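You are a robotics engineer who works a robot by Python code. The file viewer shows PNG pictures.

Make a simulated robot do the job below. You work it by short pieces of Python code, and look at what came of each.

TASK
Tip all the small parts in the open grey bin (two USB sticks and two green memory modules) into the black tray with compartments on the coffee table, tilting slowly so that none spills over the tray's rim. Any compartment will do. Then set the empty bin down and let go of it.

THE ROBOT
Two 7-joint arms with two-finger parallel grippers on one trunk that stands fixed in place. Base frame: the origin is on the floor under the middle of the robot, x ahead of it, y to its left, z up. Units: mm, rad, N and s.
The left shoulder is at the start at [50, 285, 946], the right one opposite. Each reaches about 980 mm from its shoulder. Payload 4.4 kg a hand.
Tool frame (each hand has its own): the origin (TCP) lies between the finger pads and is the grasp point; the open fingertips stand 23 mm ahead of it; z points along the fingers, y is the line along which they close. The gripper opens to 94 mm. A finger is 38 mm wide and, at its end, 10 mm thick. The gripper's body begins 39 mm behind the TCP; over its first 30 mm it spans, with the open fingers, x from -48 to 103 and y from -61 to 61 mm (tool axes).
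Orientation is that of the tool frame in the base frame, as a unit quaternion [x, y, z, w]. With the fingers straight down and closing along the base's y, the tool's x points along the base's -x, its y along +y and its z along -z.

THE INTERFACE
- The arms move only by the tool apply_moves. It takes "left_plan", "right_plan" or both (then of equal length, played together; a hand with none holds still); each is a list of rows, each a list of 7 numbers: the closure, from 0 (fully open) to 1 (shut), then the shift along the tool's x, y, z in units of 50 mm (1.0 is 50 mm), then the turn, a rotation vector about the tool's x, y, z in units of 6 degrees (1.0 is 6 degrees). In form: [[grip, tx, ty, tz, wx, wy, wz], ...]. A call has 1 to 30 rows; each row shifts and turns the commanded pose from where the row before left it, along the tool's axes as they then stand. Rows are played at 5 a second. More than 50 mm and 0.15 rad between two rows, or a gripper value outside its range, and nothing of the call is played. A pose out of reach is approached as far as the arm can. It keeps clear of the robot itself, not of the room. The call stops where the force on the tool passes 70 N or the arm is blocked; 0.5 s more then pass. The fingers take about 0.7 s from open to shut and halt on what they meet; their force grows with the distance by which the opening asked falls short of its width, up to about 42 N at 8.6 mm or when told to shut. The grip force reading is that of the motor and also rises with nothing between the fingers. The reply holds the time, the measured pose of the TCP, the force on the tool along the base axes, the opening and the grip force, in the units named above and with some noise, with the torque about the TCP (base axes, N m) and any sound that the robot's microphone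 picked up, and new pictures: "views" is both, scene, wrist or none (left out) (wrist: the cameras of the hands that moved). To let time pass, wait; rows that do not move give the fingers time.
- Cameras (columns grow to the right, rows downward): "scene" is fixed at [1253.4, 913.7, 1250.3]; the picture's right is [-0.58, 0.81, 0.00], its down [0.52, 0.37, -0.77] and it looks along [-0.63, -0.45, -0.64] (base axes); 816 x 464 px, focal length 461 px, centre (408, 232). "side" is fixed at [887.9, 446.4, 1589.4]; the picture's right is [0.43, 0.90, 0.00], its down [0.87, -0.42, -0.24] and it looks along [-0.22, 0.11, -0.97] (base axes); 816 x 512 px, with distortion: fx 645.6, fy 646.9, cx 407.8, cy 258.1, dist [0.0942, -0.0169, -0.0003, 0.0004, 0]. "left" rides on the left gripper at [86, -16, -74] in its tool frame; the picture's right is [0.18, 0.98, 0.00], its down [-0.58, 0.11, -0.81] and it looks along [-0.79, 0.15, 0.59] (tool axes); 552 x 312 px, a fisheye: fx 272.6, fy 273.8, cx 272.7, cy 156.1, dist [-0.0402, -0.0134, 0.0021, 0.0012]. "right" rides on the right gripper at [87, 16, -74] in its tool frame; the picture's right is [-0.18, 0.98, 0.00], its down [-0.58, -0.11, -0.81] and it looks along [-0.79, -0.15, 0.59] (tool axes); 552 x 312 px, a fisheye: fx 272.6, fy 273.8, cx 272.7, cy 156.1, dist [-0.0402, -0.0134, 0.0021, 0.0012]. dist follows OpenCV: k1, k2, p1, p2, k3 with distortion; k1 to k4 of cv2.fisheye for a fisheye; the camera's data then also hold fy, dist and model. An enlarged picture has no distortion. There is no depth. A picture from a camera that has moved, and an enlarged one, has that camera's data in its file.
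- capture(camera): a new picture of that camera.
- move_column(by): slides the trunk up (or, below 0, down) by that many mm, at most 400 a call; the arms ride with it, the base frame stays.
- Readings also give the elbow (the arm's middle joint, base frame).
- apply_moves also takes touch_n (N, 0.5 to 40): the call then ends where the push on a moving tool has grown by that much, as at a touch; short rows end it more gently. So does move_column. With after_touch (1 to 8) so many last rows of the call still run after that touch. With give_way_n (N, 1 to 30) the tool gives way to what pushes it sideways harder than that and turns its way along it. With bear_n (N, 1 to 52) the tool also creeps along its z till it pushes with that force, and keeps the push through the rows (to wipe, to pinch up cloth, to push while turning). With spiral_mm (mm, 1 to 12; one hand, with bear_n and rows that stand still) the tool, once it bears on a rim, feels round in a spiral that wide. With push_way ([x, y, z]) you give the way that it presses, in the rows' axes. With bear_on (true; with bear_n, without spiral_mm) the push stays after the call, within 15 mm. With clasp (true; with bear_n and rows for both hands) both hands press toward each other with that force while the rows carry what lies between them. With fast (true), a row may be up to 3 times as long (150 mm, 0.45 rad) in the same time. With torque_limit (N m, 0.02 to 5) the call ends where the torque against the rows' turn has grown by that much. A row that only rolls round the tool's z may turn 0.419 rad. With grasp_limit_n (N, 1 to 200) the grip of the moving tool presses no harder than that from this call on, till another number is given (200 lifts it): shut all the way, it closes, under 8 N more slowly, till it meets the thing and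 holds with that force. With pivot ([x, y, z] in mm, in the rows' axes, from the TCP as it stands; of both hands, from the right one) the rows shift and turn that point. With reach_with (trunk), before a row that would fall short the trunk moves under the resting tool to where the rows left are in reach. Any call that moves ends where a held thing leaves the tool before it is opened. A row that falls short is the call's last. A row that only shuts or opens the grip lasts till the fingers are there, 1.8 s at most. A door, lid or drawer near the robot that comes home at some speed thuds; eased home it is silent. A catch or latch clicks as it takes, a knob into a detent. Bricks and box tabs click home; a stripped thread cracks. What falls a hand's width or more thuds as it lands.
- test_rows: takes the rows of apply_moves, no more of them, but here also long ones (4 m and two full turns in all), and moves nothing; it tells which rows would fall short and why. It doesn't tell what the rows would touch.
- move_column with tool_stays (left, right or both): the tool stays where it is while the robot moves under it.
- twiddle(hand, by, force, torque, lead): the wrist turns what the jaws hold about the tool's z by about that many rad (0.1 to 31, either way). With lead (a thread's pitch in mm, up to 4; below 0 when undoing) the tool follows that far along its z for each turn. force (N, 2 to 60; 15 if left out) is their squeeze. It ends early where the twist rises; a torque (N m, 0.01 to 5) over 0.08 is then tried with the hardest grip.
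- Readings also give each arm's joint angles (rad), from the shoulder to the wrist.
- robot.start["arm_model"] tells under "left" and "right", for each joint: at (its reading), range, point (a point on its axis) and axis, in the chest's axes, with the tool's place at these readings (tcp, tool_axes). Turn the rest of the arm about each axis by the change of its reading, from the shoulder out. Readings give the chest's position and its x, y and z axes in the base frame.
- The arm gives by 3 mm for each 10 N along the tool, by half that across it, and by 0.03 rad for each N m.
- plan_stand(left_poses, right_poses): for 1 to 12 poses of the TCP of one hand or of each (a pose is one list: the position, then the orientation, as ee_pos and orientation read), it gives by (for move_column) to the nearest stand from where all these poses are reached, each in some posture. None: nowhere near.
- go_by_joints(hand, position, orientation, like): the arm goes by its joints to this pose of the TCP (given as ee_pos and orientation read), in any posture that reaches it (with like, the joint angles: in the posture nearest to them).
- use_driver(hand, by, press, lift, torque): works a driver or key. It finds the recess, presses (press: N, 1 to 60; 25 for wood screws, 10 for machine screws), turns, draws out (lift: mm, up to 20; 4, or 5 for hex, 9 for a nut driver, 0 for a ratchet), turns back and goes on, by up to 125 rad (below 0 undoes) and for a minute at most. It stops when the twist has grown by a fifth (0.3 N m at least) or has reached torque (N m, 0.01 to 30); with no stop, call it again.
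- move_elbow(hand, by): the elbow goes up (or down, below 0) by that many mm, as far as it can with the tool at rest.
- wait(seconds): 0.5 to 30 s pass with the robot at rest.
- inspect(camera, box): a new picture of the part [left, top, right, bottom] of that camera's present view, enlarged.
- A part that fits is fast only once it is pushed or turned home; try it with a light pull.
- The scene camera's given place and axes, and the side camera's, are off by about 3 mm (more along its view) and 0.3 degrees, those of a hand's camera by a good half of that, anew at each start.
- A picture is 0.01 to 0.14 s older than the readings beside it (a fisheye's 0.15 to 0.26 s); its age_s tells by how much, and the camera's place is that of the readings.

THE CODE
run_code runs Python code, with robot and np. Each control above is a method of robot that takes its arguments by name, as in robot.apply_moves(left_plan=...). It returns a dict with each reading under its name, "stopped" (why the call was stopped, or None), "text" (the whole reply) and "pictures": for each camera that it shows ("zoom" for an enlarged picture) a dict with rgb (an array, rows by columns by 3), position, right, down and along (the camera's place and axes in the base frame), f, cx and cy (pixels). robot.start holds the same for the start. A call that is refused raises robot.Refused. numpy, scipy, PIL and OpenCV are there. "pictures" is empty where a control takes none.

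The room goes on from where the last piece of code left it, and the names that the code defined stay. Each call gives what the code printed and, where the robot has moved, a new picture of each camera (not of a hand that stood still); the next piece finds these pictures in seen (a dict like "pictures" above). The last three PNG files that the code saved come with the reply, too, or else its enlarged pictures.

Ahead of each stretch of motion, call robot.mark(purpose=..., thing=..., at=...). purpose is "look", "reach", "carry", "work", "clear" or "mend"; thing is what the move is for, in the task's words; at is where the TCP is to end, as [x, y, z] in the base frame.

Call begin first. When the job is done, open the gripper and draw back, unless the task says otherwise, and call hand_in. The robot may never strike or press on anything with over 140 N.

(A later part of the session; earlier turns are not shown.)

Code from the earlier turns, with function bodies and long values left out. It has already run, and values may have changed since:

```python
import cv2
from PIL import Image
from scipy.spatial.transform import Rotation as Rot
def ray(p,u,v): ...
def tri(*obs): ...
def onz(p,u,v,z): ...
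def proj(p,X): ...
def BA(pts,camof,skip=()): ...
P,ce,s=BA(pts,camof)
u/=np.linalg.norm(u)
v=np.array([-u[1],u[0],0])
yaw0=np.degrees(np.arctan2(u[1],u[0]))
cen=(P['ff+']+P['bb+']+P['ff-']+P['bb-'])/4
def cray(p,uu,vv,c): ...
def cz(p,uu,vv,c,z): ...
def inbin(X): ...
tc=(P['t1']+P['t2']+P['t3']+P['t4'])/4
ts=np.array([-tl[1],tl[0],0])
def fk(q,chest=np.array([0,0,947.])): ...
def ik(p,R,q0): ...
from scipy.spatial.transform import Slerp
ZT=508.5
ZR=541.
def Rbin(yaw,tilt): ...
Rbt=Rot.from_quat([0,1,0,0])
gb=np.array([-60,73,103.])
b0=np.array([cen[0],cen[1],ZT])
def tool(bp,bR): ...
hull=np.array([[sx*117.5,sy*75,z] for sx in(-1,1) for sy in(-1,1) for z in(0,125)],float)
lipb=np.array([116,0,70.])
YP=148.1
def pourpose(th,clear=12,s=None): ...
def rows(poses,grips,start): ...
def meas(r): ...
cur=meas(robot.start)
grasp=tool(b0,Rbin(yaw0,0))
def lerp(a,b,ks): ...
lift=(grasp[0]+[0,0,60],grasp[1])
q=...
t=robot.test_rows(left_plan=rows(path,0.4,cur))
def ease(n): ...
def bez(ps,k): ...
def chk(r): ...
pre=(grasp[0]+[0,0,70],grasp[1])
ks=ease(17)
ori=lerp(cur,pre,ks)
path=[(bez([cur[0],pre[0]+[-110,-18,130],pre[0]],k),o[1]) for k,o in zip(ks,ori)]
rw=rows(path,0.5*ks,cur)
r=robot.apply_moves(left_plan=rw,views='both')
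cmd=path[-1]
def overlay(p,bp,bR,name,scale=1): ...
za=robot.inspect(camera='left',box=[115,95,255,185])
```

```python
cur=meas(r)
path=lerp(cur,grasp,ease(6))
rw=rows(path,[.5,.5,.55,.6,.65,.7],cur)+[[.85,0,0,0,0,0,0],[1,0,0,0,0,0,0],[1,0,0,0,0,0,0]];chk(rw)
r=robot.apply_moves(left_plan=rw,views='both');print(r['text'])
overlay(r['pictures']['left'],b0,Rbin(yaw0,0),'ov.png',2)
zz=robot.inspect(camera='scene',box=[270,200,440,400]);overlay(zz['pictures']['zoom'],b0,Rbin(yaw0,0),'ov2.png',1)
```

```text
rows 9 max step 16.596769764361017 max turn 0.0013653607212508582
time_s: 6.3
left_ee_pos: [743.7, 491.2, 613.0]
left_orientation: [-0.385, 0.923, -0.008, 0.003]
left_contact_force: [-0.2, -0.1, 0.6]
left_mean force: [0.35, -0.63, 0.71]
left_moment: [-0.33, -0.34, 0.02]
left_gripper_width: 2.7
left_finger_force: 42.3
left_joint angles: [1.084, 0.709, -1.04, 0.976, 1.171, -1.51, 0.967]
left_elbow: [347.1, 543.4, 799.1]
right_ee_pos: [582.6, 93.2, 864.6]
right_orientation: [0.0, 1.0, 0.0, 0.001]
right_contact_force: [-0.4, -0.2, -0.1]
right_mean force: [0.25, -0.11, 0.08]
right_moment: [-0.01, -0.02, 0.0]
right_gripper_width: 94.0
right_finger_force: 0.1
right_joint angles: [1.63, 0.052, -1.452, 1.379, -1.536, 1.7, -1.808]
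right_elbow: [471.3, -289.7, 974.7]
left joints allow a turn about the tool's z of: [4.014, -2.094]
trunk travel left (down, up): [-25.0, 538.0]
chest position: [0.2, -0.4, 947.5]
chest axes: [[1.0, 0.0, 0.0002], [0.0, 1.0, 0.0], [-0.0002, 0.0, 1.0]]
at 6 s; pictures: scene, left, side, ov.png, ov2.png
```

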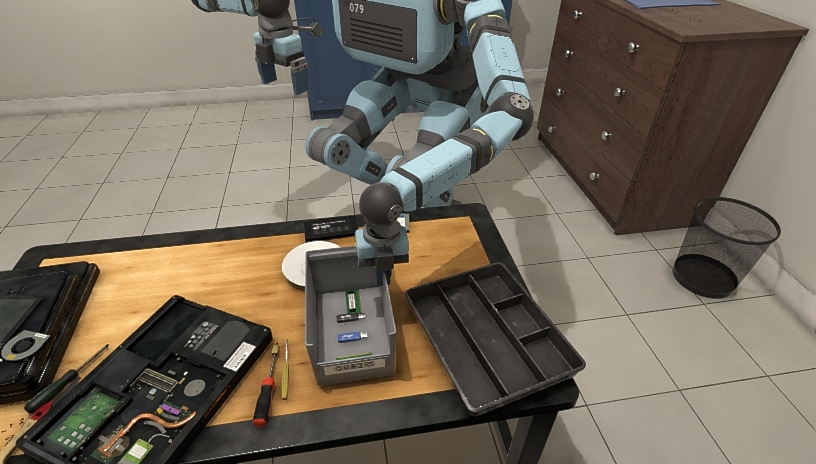

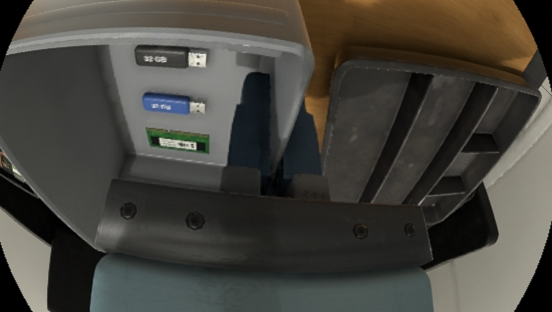

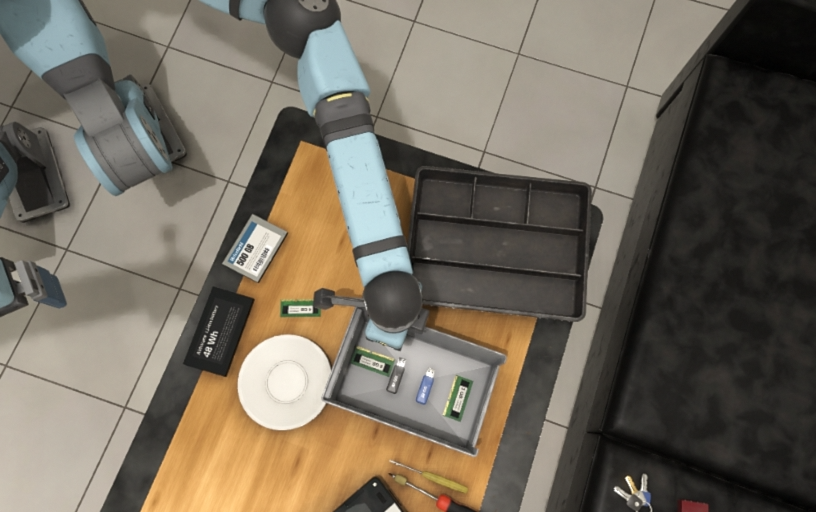

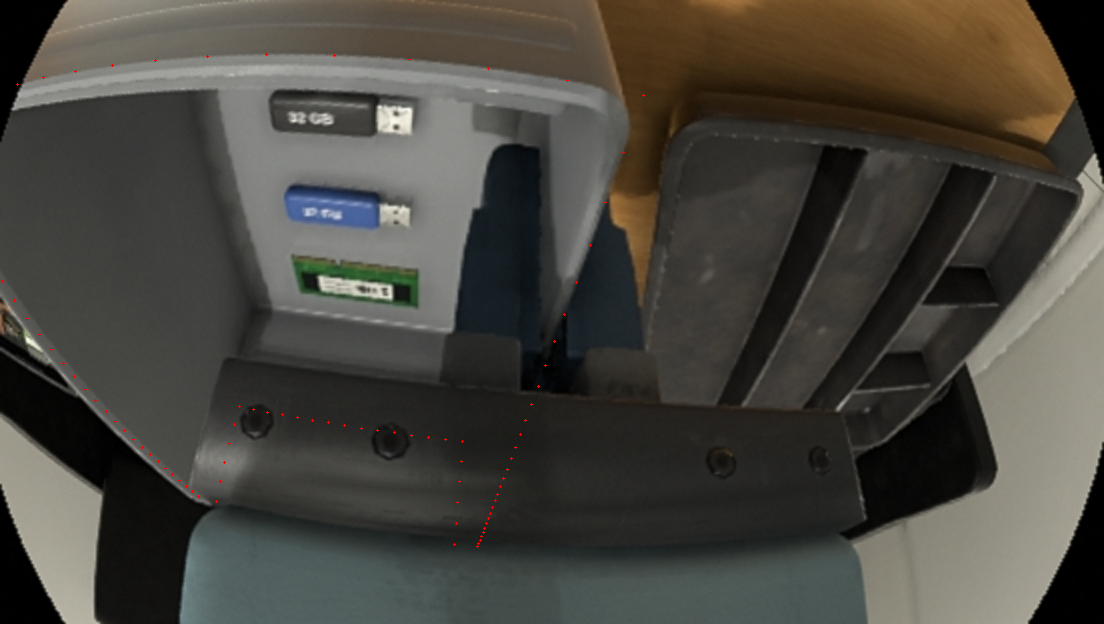

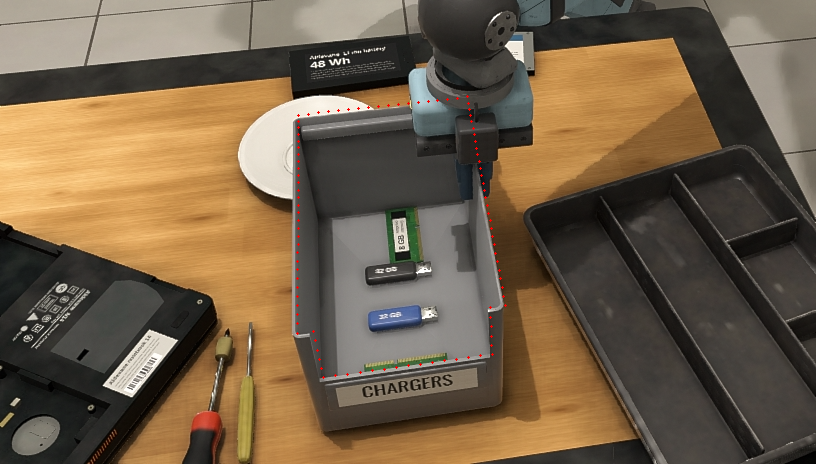

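```python
r_grasp=r
Rbt=Rot.from_euler('x',-1.7,degrees=True)*Rot.from_quat([0,1,0,0])
gb=Rbin(yaw0,0).inv().apply(meas(r)[0]-b0);print(gb)
gb=np.array([-59,73,104.])
cur=meas(r)
lift=tool(b0+[0,0,60],Rbin(yaw0,0))
path=lerp(cur,lift,ease(6))
rw=rows(path,1,cur);chk(rw)
robot.mark(purpose='carry',thing='open grey bin',at=[float(x) for x in tool(*pourpose(0,28))[0]])
r=robot.apply_moves(left_plan=rw,views='both');print(r['text']);cmd=path[-1];print(cmd[0],cmd[1].as_quat())
def binpose(r):
    p,R=meas(r);bR=R*Rbt.inv();return p-bR.apply(gb),bR
def corr(p,c):
    i=['scene','side','left','right'].index(c);q=dict(p);Rc=Rot.from_rotvec(np.radians(ce[i,3:]))
    q['position']=p['position']+ce[i,:3]
    for k in('right','down','along'):q[k]=Rc.apply(p[k])
    return q
overlay(r['pictures']['left'],*binpose(r),'ov.png',2)
zz=robot.inspect(camera='scene',box=[270,190,440,390]);overlay(corr(zz['pictures']['zoom'],'scene'),*binpose(r),'ov2.png',1)
zz2=robot.inspect(camera='side',box=[300,280,540,480]);overlay(corr(zz2['pictures']['zoom'],'side'),*binpose(r),'ov3.png',1)
```

```text
[-58.72781154  74.2294443  104.5       ]
rows 6 max step 14.327281473764607 max turn 0.0031869340427760065
time_s: 7.9
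left_ee_pos: [744.8, 490.7, 670.8]
left_orientation: [-0.38, 0.925, -0.007, 0.004]
left_contact_force: [-0.2, -0.7, -2.6]
left_moment: [0.12, 0.34, 0.02]
left_gripper_width: 2.7
left_finger_force: 42.3
left_joint angles: [1.154, 0.742, -1.045, 1.04, 1.199, -1.595, 0.99]
left_elbow: [346.3, 557.9, 823.9]
right_ee_pos: [583.0, 93.4, 864.3]
right_orientation: [0.0, 1.0, 0.0, 0.001]
right_contact_force: [-0.2, -0.1, 0.9]
right_moment: [0.0, 0.01, -0.01]
right_gripper_width: 94.0
right_finger_force: 0.0
right_joint angles: [1.632, 0.052, -1.452, 1.379, -1.534, 1.702, -1.808]
right_elbow: [471.3, -289.7, 974.7]
left joints allow a turn about the tool's z of: [4.014, -2.094]
trunk travel left (down, up): [-25.0, 538.0]
chest position: [-0.1, -1.0, 945.7]
chest axes: [[1.0, 0.0, -0.0006], [0.0, 1.0, -0.0003], [0.0006, 0.0003, 1.0]]
[744.37785655 490.13880712 672.5       ] [-0.38306529  0.92360214 -0.01370292  0.0056833 ]
at 8 s; pictures: scene, left, side, ov.png, ov2.png, ov3.png
```

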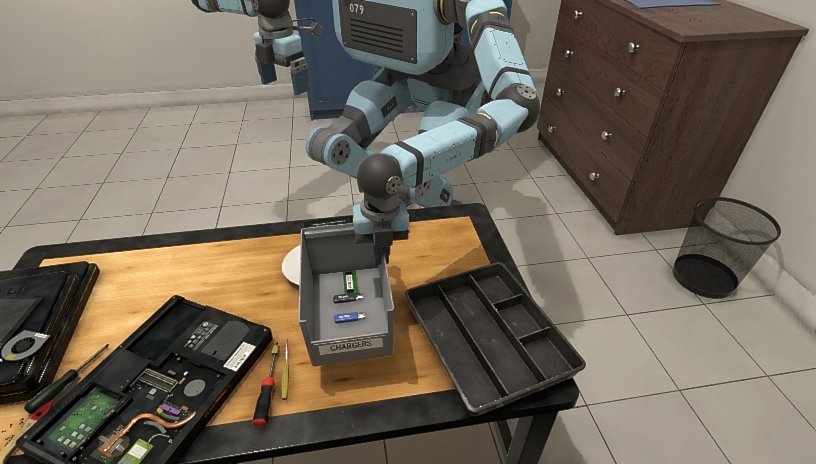

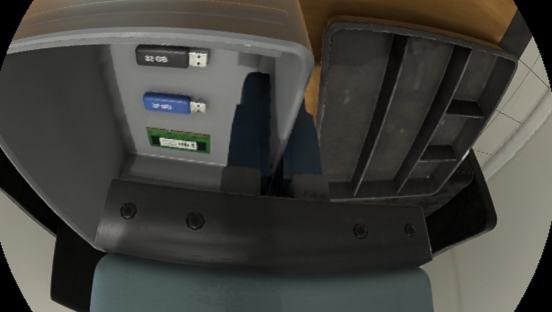

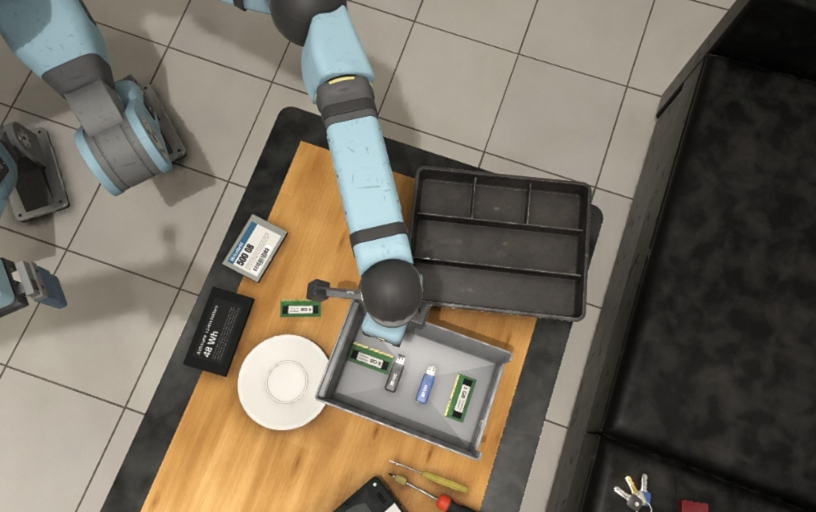

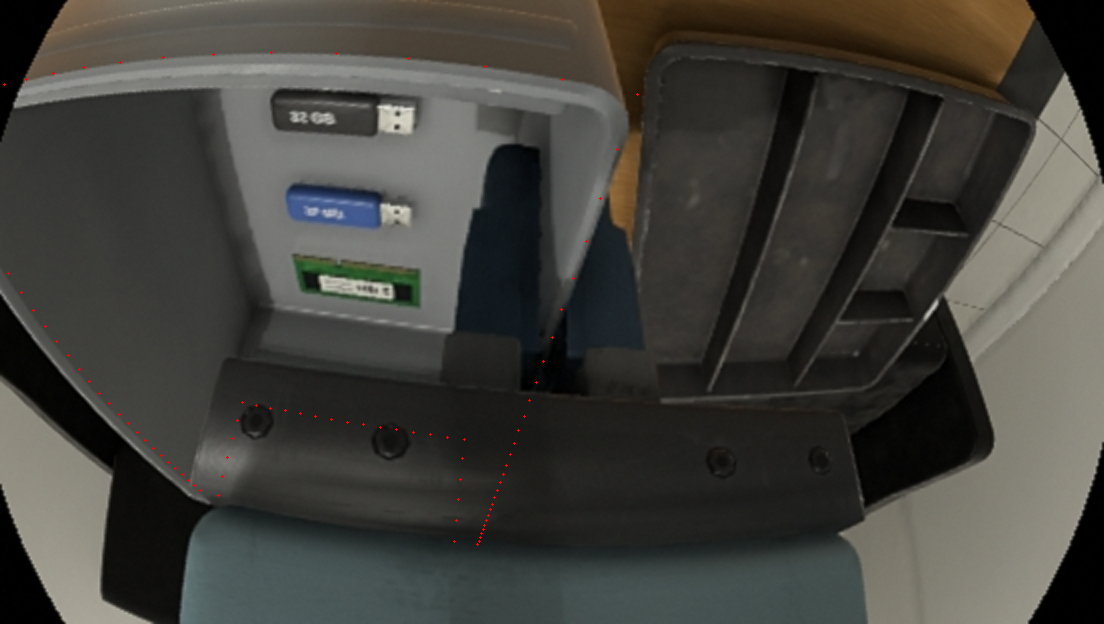

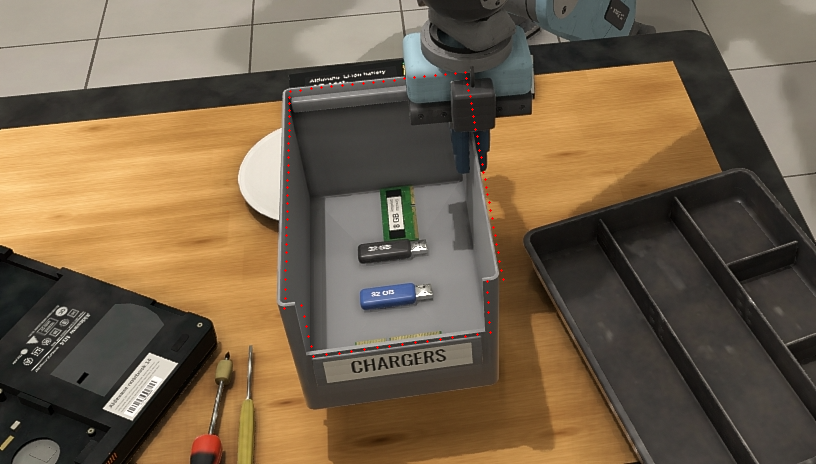

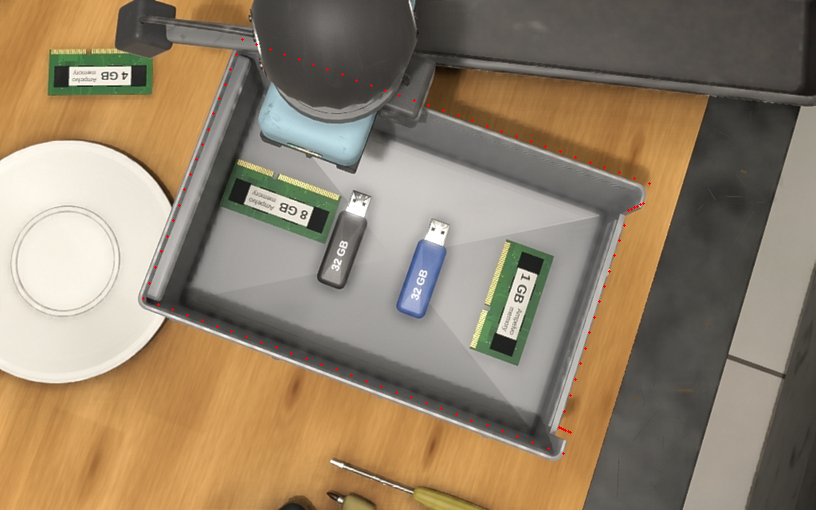

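```python
gb=np.array([-58,74.5,104.])
def clr(th): return 28+(13-28)*np.clip(th/60,0,1)
cur=cmd
ks=ease(22)
end=tool(*pourpose(8,clr(8)))
path=[]
for k in ks:
    th=8*k**4
    R=Rbin(yaw0+(YP-yaw0)*k,th)*Rbt
    p=cur[0]+(end[0]-cur[0])*k
    path.append((p,R))
def lowest(pose):
    bR=pose[1]*Rbt.inv();return (pose[0]+bR.apply(hull-gb))[:,2].min()
print(min(lowest(p) for p in path))
rw=rows(path,1,cur);chk(rw)
r=robot.apply_moves(left_plan=rw);cmd=path[-1]
print(r['stopped'],r['left_ee_pos'],cmd[0],r['left_contact_force'],r['left_joint angles'],r['left_elbow'])
if r['stopped'] is None and np.linalg.norm(meas(r)[0]-cmd[0])<6 and (meas(r)[1]*cmd[1].inv()).magnitude()<0.04:
    t=np.arange(1,31)/30;ths=8+67*(0.5*t+0.5*t*t*(3-2*t))
    path=[tool(*pourpose(th,clr(th))) for th in ths]
    rw=rows(path,1,cmd);chk(rw)
    robot.mark(purpose='work',thing='tip the small parts from the grey bin into the black tray',at=[float(x) for x in path[-1][0]])
    r=robot.apply_moves(left_plan=rw,views='both');cmd=path[-1]
print(r['text']);print(cmd[0],cmd[1].as_quat(),lowest(meas(r)))
zz=robot.inspect(camera='scene',box=[360,170,620,430]);overlay(corr(zz['pictures']['zoom'],'scene'),*binpose(r),'ov2.png',1)
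zz2=robot.inspect(camera='side',box=[360,130,640,380]);overlay(corr(zz2['pictures']['zoom'],'side'),*binpose(r),'ov3.png',1)
```

```text
567.0
rows 22 max step 5.942985076055842 max turn 0.12242588524878306
None [766.6, 570.7, 693.2] [765.9538339  571.95485818 694.41275837] [-0.6, 0.0, -4.5] [1.136, 0.738, -0.843, 0.876, 1.098, -1.545, 2.576] [347.2, 557.7, 823.7]
rows 30 max step 6.405953305006968 max turn 0.048680464929329426
time_s: 19.7
left_ee_pos: [683.4, 621.1, 751.9]
left_orientation: [0.767, -0.214, 0.585, 0.155]
left_contact_force: [0.1, 0.5, -3.5]
left_moment: [-0.14, 0.29, 0.0]
left_gripper_width: 2.7
left_finger_force: 42.3
left_joint angles: [0.391, 0.962, -0.08, 1.347, 1.902, -0.81, 2.129]
left_elbow: [162.0, 628.8, 729.8]
right_ee_pos: [582.9, 93.3, 864.3]
right_orientation: [0.0, 1.0, 0.0, 0.001]
right_contact_force: [0.5, 0.2, 0.0]
right_moment: [0.02, 0.01, 0.0]
right_gripper_width: 94.0
right_finger_force: 0.0
right_joint angles: [1.63, 0.052, -1.452, 1.379, -1.534, 1.702, -1.808]
right_elbow: [471.3, -289.7, 974.7]
left joints allow a turn about the tool's z of: [5.061, -1.396]
trunk travel left (down, up): [-25.0, 538.0]
chest position: [-0.3, -1.0, 945.8]
chest axes: [[1.0, 0.0, -0.0004], [0.0, 1.0, -0.0003], [0.0004, 0.0003, 1.0]]
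[682.66016248 623.80575022 750.4371632 ] [-0.76520844  0.20930508 -0.588495   -0.15595214] 554.9475492021506
at 20 s; pictures: scene, left, side, ov2.png, ov3.png
```

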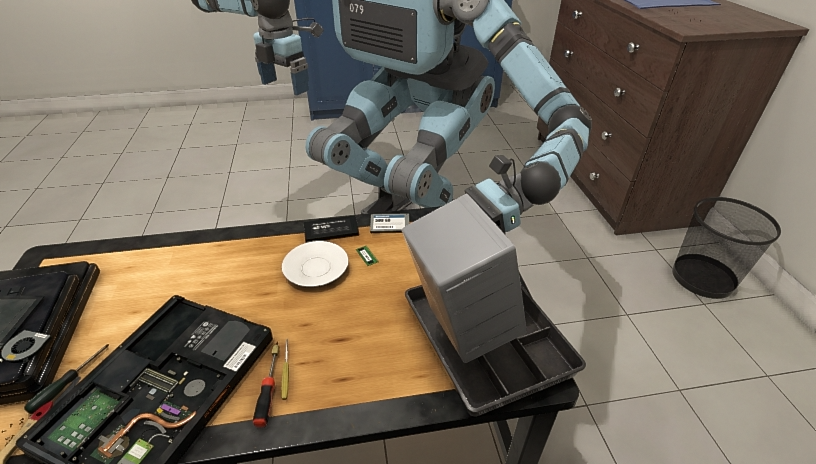

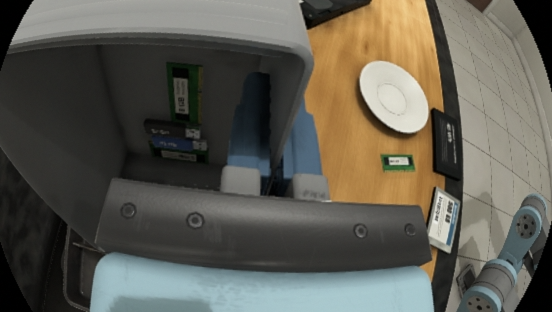

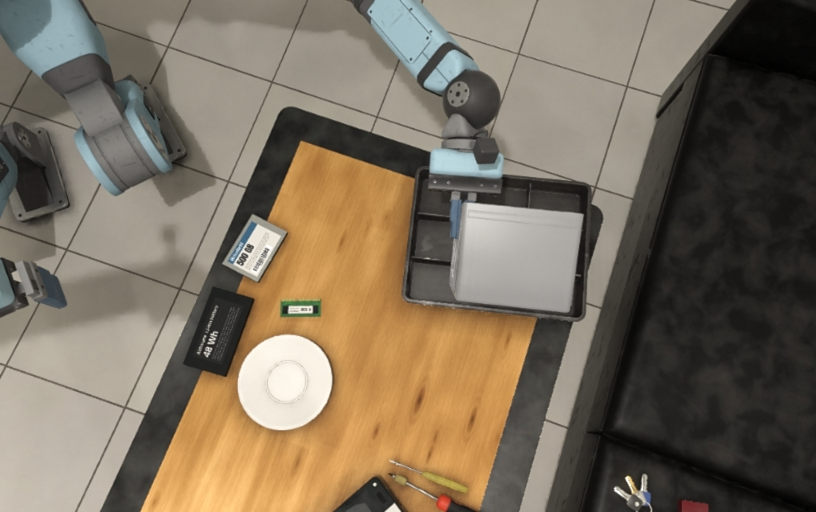

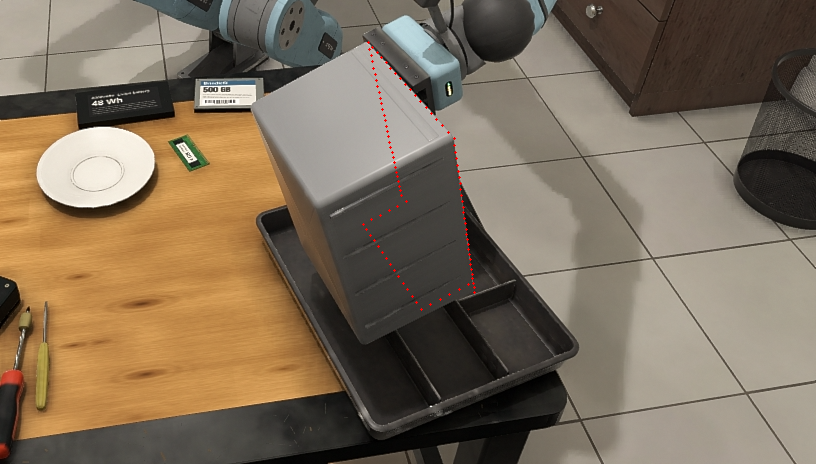

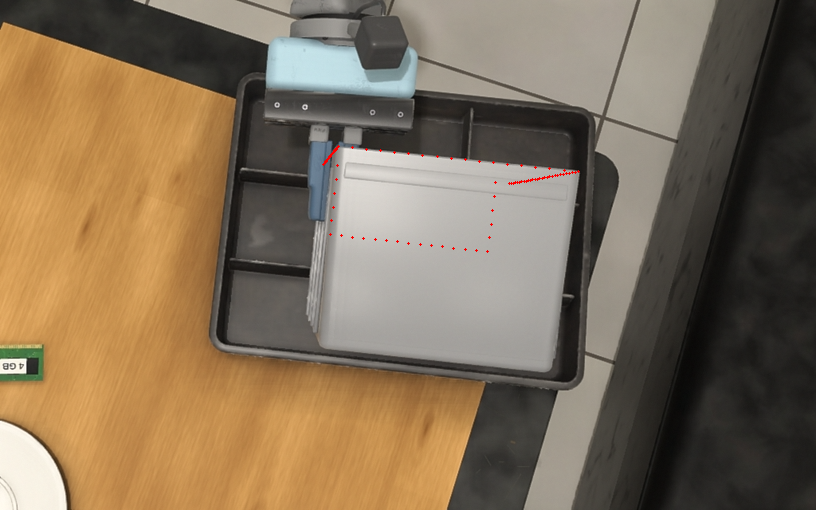

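```python
def sof(th): return float(np.interp(th,[75,88,100,115,150],[-23,-33,-32,-26,-22]))
def show(r):
    zz=robot.inspect(camera='scene',box=[390,240,610,430]);Image.fromarray(zz['pictures']['zoom']['rgb']).save('a.png')
    zz2=robot.inspect(camera='side',box=[380,150,620,330]);Image.fromarray(zz2['pictures']['zoom']['rgb']).save('b.png')
    zz3=robot.inspect(camera='left',box=[90,50,270,220]);im=zz3['pictures']['zoom']['rgb'];Image.fromarray((255*(im/255.)**0.6).astype(np.uint8)).save('c.png')
    return zz,zz2,zz3
t=np.arange(1,29)/28;ths=75+33*(0.7*t+0.3*t*t*(3-2*t))
path=[tool(*pourpose(th,np.interp(th,[75,90,108],[13,14,10]),sof(th))) for th in ths]
rw=rows(path,1,cmd);chk(rw)
robot.mark(purpose='work',thing='tip the small parts from the grey bin into the black tray',at=[float(x) for x in path[-1][0]])
r=robot.apply_moves(left_plan=rw,views='both');cmd=path[-1]
print(r['text']);print(cmd[0],cmd[1].as_quat(),lowest(meas(r)))
zs=show(r)
```

```text
rows 28 max step 4.686159019413544 max turn 0.02363970237315411
time_s: 25.6
left_ee_pos: [606.7, 672.3, 726.7]
left_orientation: [0.573, -0.155, 0.776, 0.212]
left_contact_force: [-0.2, 0.0, -3.5]
left_moment: [-0.08, 0.38, 0.0]
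left_gripper_width: 2.7
left_finger_force: 42.4
left_joint angles: [0.197, 0.644, 0.426, 1.279, 2.295, -1.023, 1.604]
left_elbow: [131.6, 541.4, 625.6]
right_ee_pos: [582.9, 93.5, 864.2]
right_orientation: [0.0, 1.0, 0.0, 0.001]
right_contact_force: [0.8, -0.6, -0.1]
right_moment: [0.02, -0.01, 0.04]
right_gripper_width: 94.0
right_finger_force: 0.1
right_joint angles: [1.63, 0.052, -1.452, 1.379, -1.534, 1.702, -1.808]
right_elbow: [471.3, -289.7, 974.7]
left joints allow a turn about the tool's z of: [4.712, -1.571]
trunk travel left (down, up): [-25.0, 538.0]
chest position: [-0.2, -0.9, 945.7]
chest axes: [[1.0, 0.0, -0.0005], [0.0, 1.0, -0.0005], [0.0005, 0.0005, 1.0]]
[604.13228594 672.68556982 724.39977549] [-0.56839244  0.14996514 -0.7801819  -0.21390815] 552.8111979726145
at 26 s; pictures: scene, left, side, a.png, b.png, c.png
```

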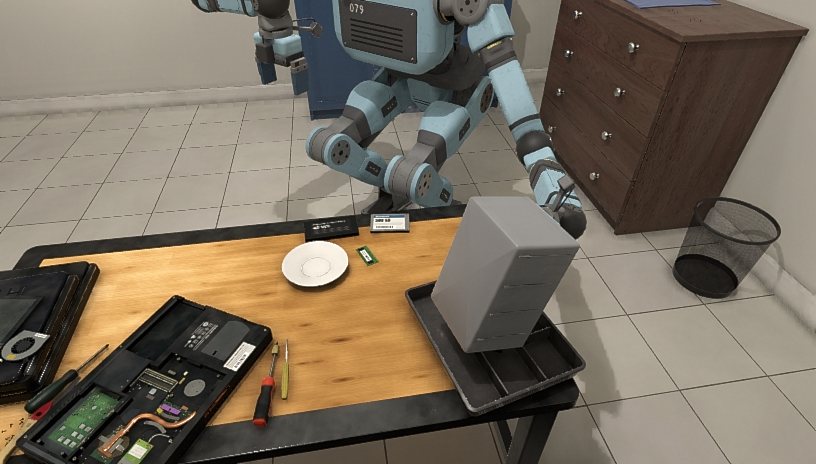

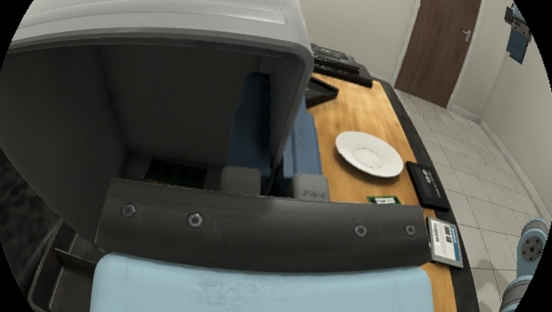

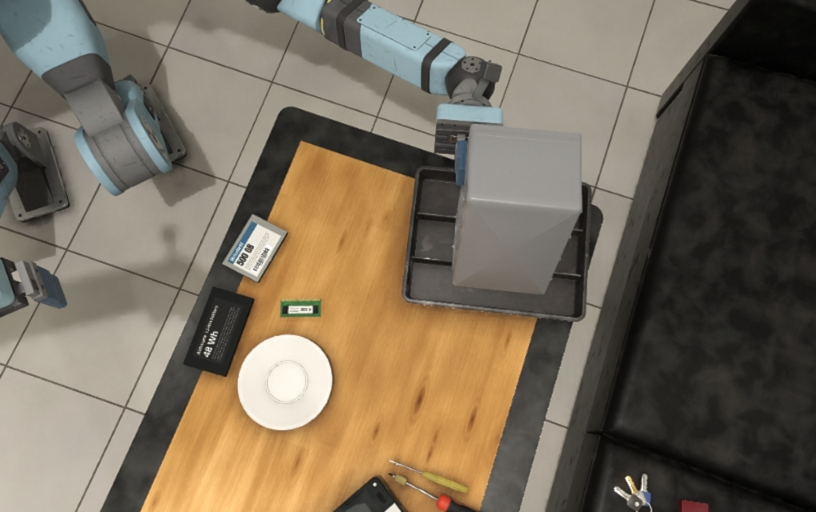

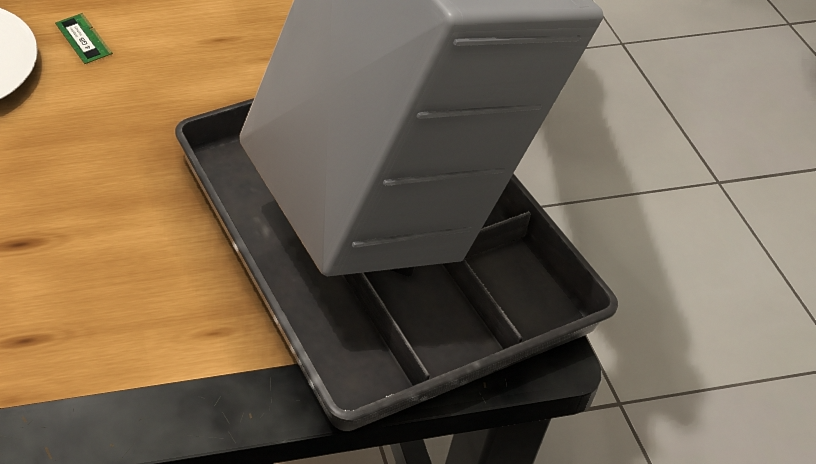

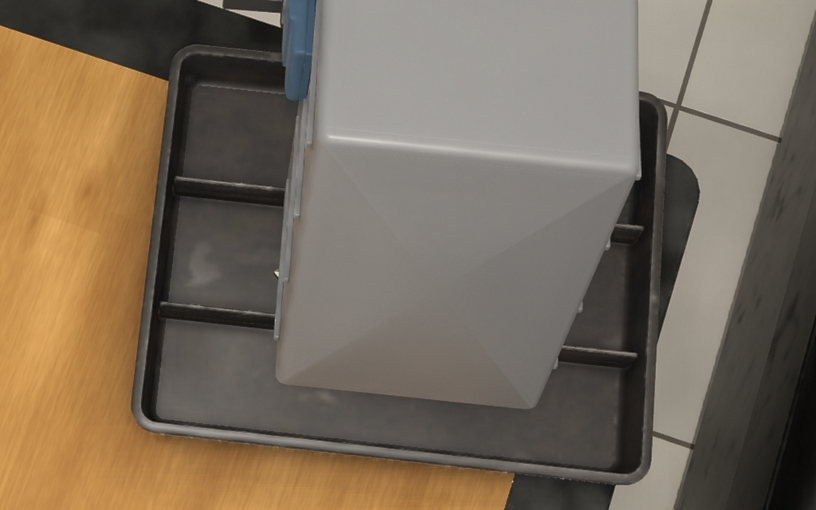

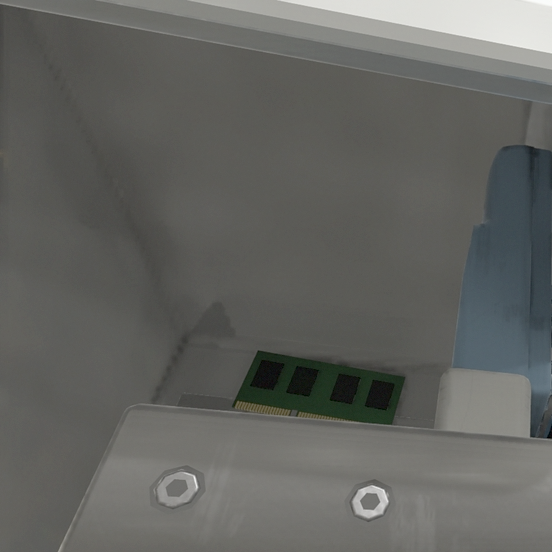

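```python
t=np.arange(1,19)/18;ths=108+20*(0.7*t+0.3*t*t*(3-2*t))
path=[tool(*pourpose(th,np.interp(th,[108,120],[10,8]),sof(th))) for th in ths]
rw=rows(path,1,cmd);chk(rw)
robot.mark(purpose='work',thing='tip the small parts from the grey bin into the black tray',at=[float(x) for x in path[-1][0]])
r=robot.apply_moves(left_plan=rw,views='both');cmd=path[-1]
print(r['text']);print(cmd[0],cmd[1].as_quat(),lowest(meas(r)))
zs=show(r)
```

```text
rows 18 max step 3.759908104699198 max turn 0.022265517206512382
time_s: 29.9
left_ee_pos: [562.9, 698.8, 702.0]
left_orientation: [0.431, -0.112, 0.863, 0.239]
left_contact_force: [0.2, 0.0, -3.6]
left_moment: [-0.12, 0.38, -0.04]
left_gripper_width: 2.7
left_finger_force: 41.7
left_joint angles: [0.253, 0.487, 0.632, 1.145, 2.447, -1.279, 1.456]
left_elbow: [156.2, 491.9, 595.5]
right_ee_pos: [582.7, 93.4, 864.2]
right_orientation: [0.0, 1.0, 0.0, 0.001]
right_contact_force: [-1.1, -0.2, -0.9]
right_moment: [-0.01, -0.01, -0.01]
right_gripper_width: 94.0
right_finger_force: 0.0
right_joint angles: [1.632, 0.052, -1.452, 1.379, -1.534, 1.702, -1.808]
right_elbow: [469.8, -286.6, 975.0]
left joints allow a turn about the tool's z of: [4.538, -1.745]
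trunk travel left (down, up): [-25.0, 538.0]
chest position: [-0.4, -1.0, 945.2]
chest axes: [[1.0, 0.0, -0.0002], [0.0, 1.0, -0.0003], [0.0002, 0.0003, 1.0]]
[559.90213311 700.21603    700.22477824] [-0.42511229  0.10763035 -0.86588411 -0.24070721] 549.3984616269884
at 30 s; pictures: scene, left, side, a.png, b.png, c.png
```

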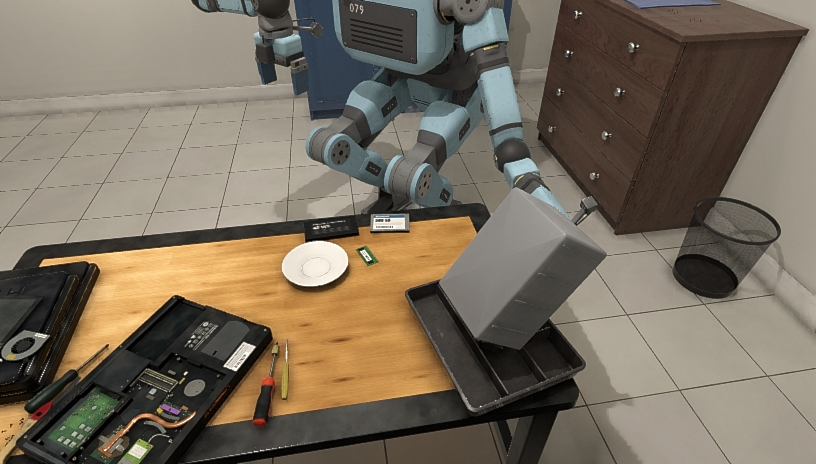

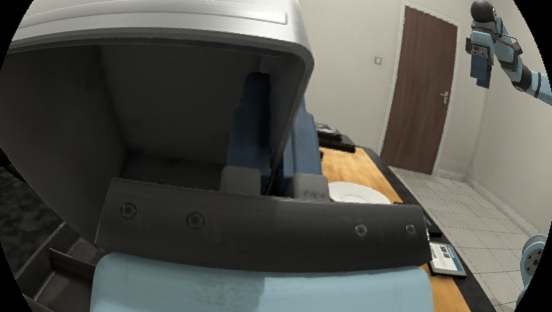

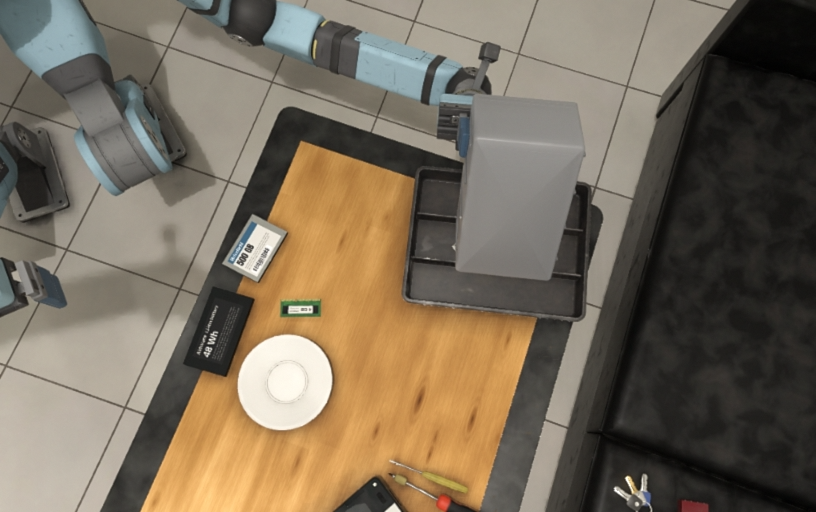

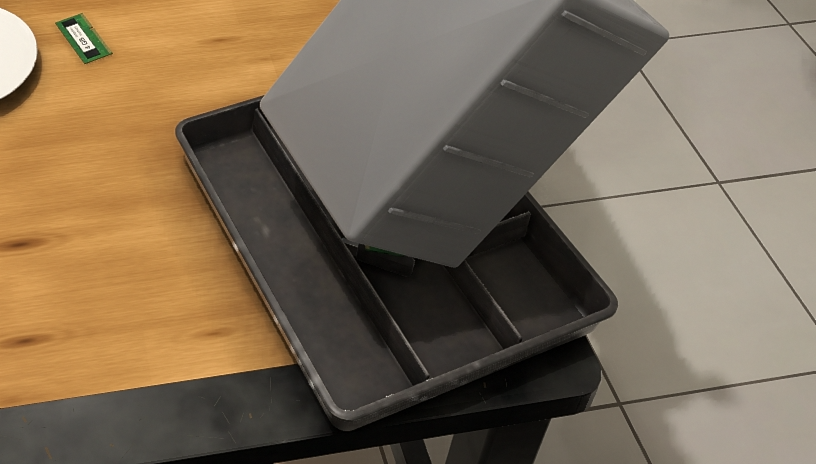

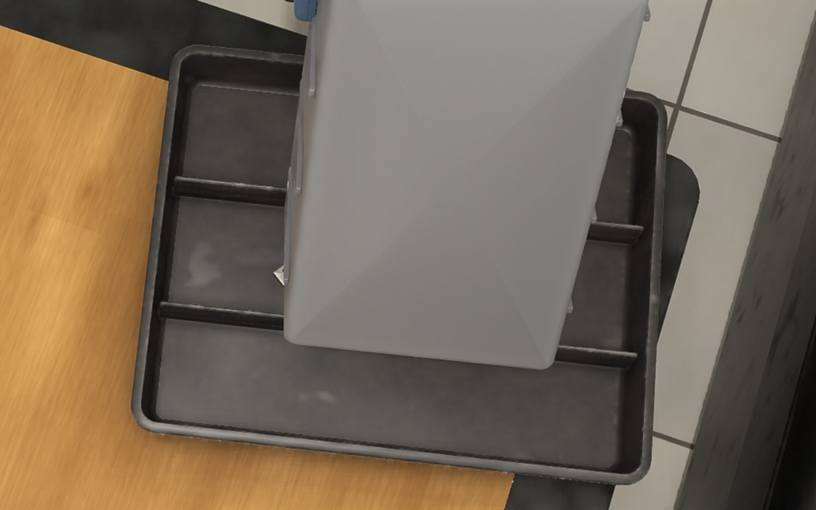

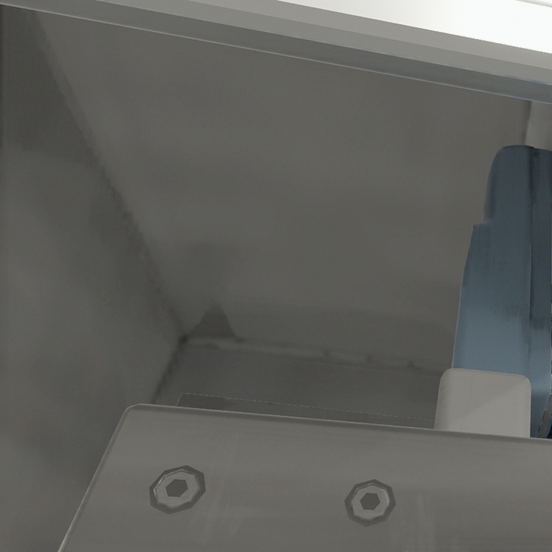

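```python
pr=robot.capture(camera='right')['pictures']['right'];c=proj(pr,tc)[0];print(c)
za=robot.inspect(camera='right',box=[480,0,552,80]);im=za['pictures']['zoom']['rgb'];Image.fromarray((255*(im/255.)**0.7).astype(np.uint8)).save('a.png')
zb=robot.inspect(camera='scene',box=[450,310,550,380]);im=zb['pictures']['zoom']['rgb'];Image.fromarray((255*(im/255.)**0.6).astype(np.uint8)).save('b.png')
```

```text
[540.25578444  37.70453214]
at 30 s; pictures: a.png, b.png
```

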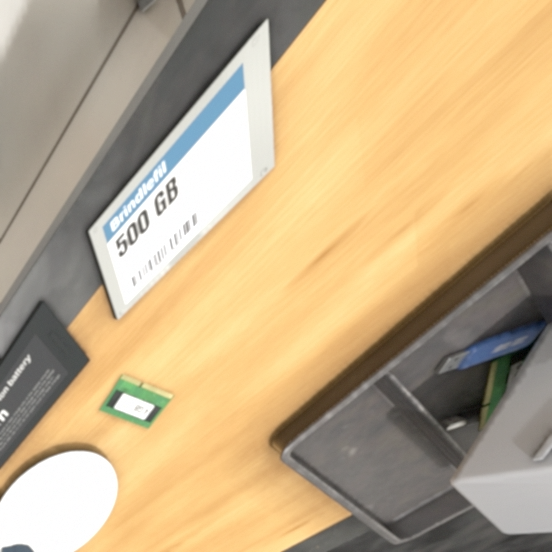

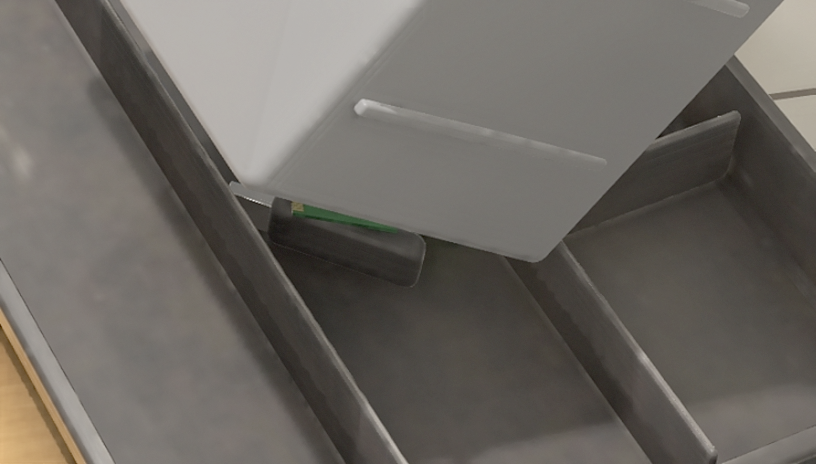

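```python
b1=b0+10*u+4*v
above=tool(b1+[0,0,40],Rbin(yaw0,0))
def sm(x): x=np.clip(x,0,1);return x*x*(3-2*x)
def back(k):
    th=128*(1-np.clip(k/0.95,0,1))**1.35
    yw=YP+(yaw0-YP)*sm((k-0.22)/0.78)
    R=Rbin(yw,th)*Rbt
    p=bez([cmd[0],cmd[0]+[45,-28,115],[735,590,820],above[0]+[0,10,95],above[0]],k)
    return p,R
kk=np.linspace(0,1,401);pp=[back(k) for k in kk]
L=np.r_[0,np.cumsum([np.hypot((a[1].inv()*b[1]).magnitude(),np.linalg.norm(a[0]-b[0])/300) for a,b in zip(pp,pp[1:])])]
w=np.minimum(1,np.minimum(np.arange(1,31),np.arange(30,0,-1))/4.);w=np.cumsum(w)/w.sum()
path=[back(k) for k in np.interp(w*L[-1],L,kk)]
rw=rows(path,1,cmd);chk(rw)
q=np.array(r['left_joint angles'])
for p in path:
    q,e=ik(p[0],p[1].as_matrix(),q);print(p[0].round(),round(lowest(p)),q.round(2),round(e,1))
print(robot.test_rows(left_plan=rw)['text'])
```

```text
rows 30 max step 17.093388321369453 max turn 0.12200943265666937
[562. 699. 704.] 551 [ 0.24  0.49  0.63  1.15  2.44 -1.27  1.46] 0.0
[565. 697. 712.] 554 [ 0.23  0.51  0.61  1.19  2.41 -1.23  1.49] 0.0
[571. 693. 723.] 559 [ 0.21  0.55  0.58  1.24  2.36 -1.17  1.54] 0.0
[580. 688. 737.] 566 [ 0.18  0.6   0.53  1.29  2.3  -1.09  1.62] 0.0
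[590. 681. 749.] 574 [ 0.17  0.66  0.48  1.34  2.24 -1.03  1.7 ] 0.0
[600. 674. 759.] 582 [ 0.16  0.73  0.42  1.37  2.17 -0.97  1.79] 0.0
[612. 666. 768.] 592 [ 0.16  0.81  0.35  1.4   2.1  -0.92  1.89] 0.0
[624. 657. 775.] 592 [ 0.18  0.88  0.26  1.42  2.03 -0.89  1.99] 0.0
[636. 648. 781.] 589 [ 0.24  0.95  0.16  1.41  1.97 -0.91  2.08] 0.0
[647. 638. 784.] 586 [ 0.32  0.99  0.06  1.39  1.92 -0.97  2.13] 0.0
[658. 629. 787.] 585 [ 0.43  1.01 -0.04  1.35  1.87 -1.06  2.16] 0.0
[667. 620. 787.] 584 [ 0.54  1.01 -0.13  1.3   1.83 -1.16  2.15] 0.0
[677. 612. 787.] 583 [ 0.64  1.   -0.22  1.25  1.79 -1.27  2.13] 0.0
[685. 604. 786.] 583 [ 0.74  0.97 -0.29  1.2   1.74 -1.38  2.08] 0.0
[693. 596. 784.] 583 [ 0.83  0.94 -0.36  1.14  1.7  -1.48  2.03] 0.0
[700. 588. 781.] 584 [ 0.9   0.91 -0.42  1.08  1.65 -1.56  1.96] 0.0
[706. 580. 777.] 585 [ 0.97  0.88 -0.48  1.03  1.6  -1.64  1.88] 0.0
[713. 573. 773.] 586 [ 1.02  0.85 -0.53  0.98  1.55 -1.7   1.79] 0.0
[718. 565. 768.] 586 [ 1.08  0.83 -0.61  0.94  1.52 -1.74  1.7 ] 0.0
[723. 558. 763.] 587 [ 1.12  0.81 -0.69  0.91  1.49 -1.76  1.61] 0.0
[728. 551. 756.] 588 [ 1.16  0.79 -0.77  0.89  1.47 -1.77  1.51] 0.0
[732. 544. 749.] 588 [ 1.19  0.78 -0.84  0.88  1.45 -1.77  1.42] 0.0
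[736. 537. 741.] 588 [ 1.22  0.77 -0.91  0.88  1.42 -1.76  1.33] 0.0
[739. 531. 732.] 588 [ 1.23  0.76 -0.96  0.89  1.39 -1.74  1.25] 0.0
[742. 524. 721.] 587 [ 1.22  0.75 -1.    0.91  1.35 -1.71  1.17] 0.0
[745. 517. 709.] 584 [ 1.22  0.75 -1.03  0.94  1.31 -1.68  1.1 ] 0.0
[747. 511. 693.] 579 [ 1.2   0.75 -1.05  0.98  1.27 -1.63  1.03] 0.0
[748. 506. 677.] 571 [ 1.18  0.75 -1.07  1.    1.24 -1.58  0.99] 0.0
[748. 503. 662.] 558 [ 1.16  0.75 -1.08  1.    1.23 -1.55  0.97] 0.0
[748. 502. 652.] 548 [ 1.15  0.74 -1.08  0.99  1.23 -1.54  0.96] 0.0
every row is in reach
at 30 s; pictures: scene, side
```

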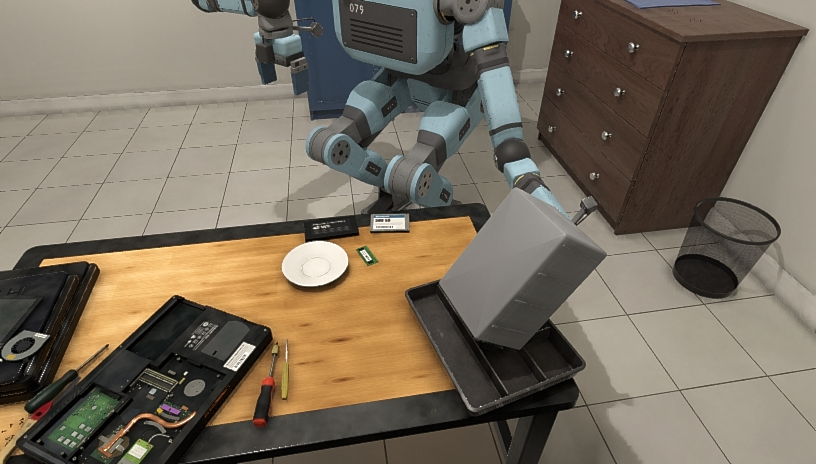

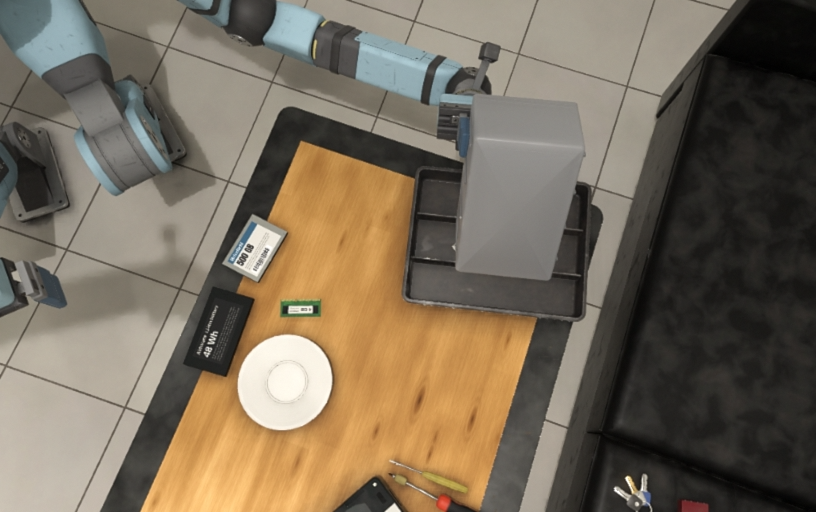

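```python
robot.mark(purpose='carry',thing='empty grey bin',at=[float(x) for x in tool(b1,Rbin(yaw0,0))[0]])
r=robot.apply_moves(left_plan=rw,views='both');cmd=path[-1]
print(r['text']);print(cmd[0],cmd[1].as_quat(),lowest(meas(r)))
zz=robot.inspect(camera='scene',box=[270,190,600,430]);overlay(corr(zz['pictures']['zoom'],'scene'),*binpose(r),'ov2.png',1)
zz2=robot.inspect(camera='side',box=[300,280,540,480]);overlay(corr(zz2['pictures']['zoom'],'side'),*binpose(r),'ov3.png',1)
zz3=robot.inspect(camera='side',box=[380,150,620,330]);Image.fromarray(zz3['pictures']['zoom']['rgb']).save('b.png')
```

```text
time_s: 36.2
left_ee_pos: [750.0, 500.2, 651.7]
left_orientation: [-0.381, 0.924, -0.004, 0.005]
left_contact_force: [-0.2, 0.5, -3.4]
left_moment: [0.06, 0.29, 0.02]
left_gripper_width: 2.7
left_finger_force: 42.2
left_joint angles: [1.1, 0.705, -0.949, 0.981, 1.114, -1.597, 0.937]
left_elbow: [351.7, 544.2, 807.2]
right_ee_pos: [583.0, 93.3, 864.3]
right_orientation: [0.0, 1.0, 0.0, 0.001]
right_contact_force: [-0.1, -0.1, 0.0]
right_moment: [-0.02, 0.0, 0.02]
right_gripper_width: 94.0
right_finger_force: 0.1
right_joint angles: [1.63, 0.052, -1.452, 1.379, -1.536, 1.702, -1.808]
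right_elbow: [471.5, -288.4, 970.4]
left joints allow a turn about the tool's z of: [3.84, -2.094]
trunk travel left (down, up): [-25.0, 538.0]
chest position: [-0.2, -1.0, 946.0]
chest axes: [[1.0, 0.0, -0.0005], [0.0, 1.0, -0.0002], [0.0005, 0.0002, 1.0]]
[748.25623175 501.80963424 652.5       ] [-0.38306529  0.92360214 -0.01370292  0.0056833 ] 544.5918448279203
at 36 s; pictures: scene, left, side, ov2.png, ov3.png, b.png
```

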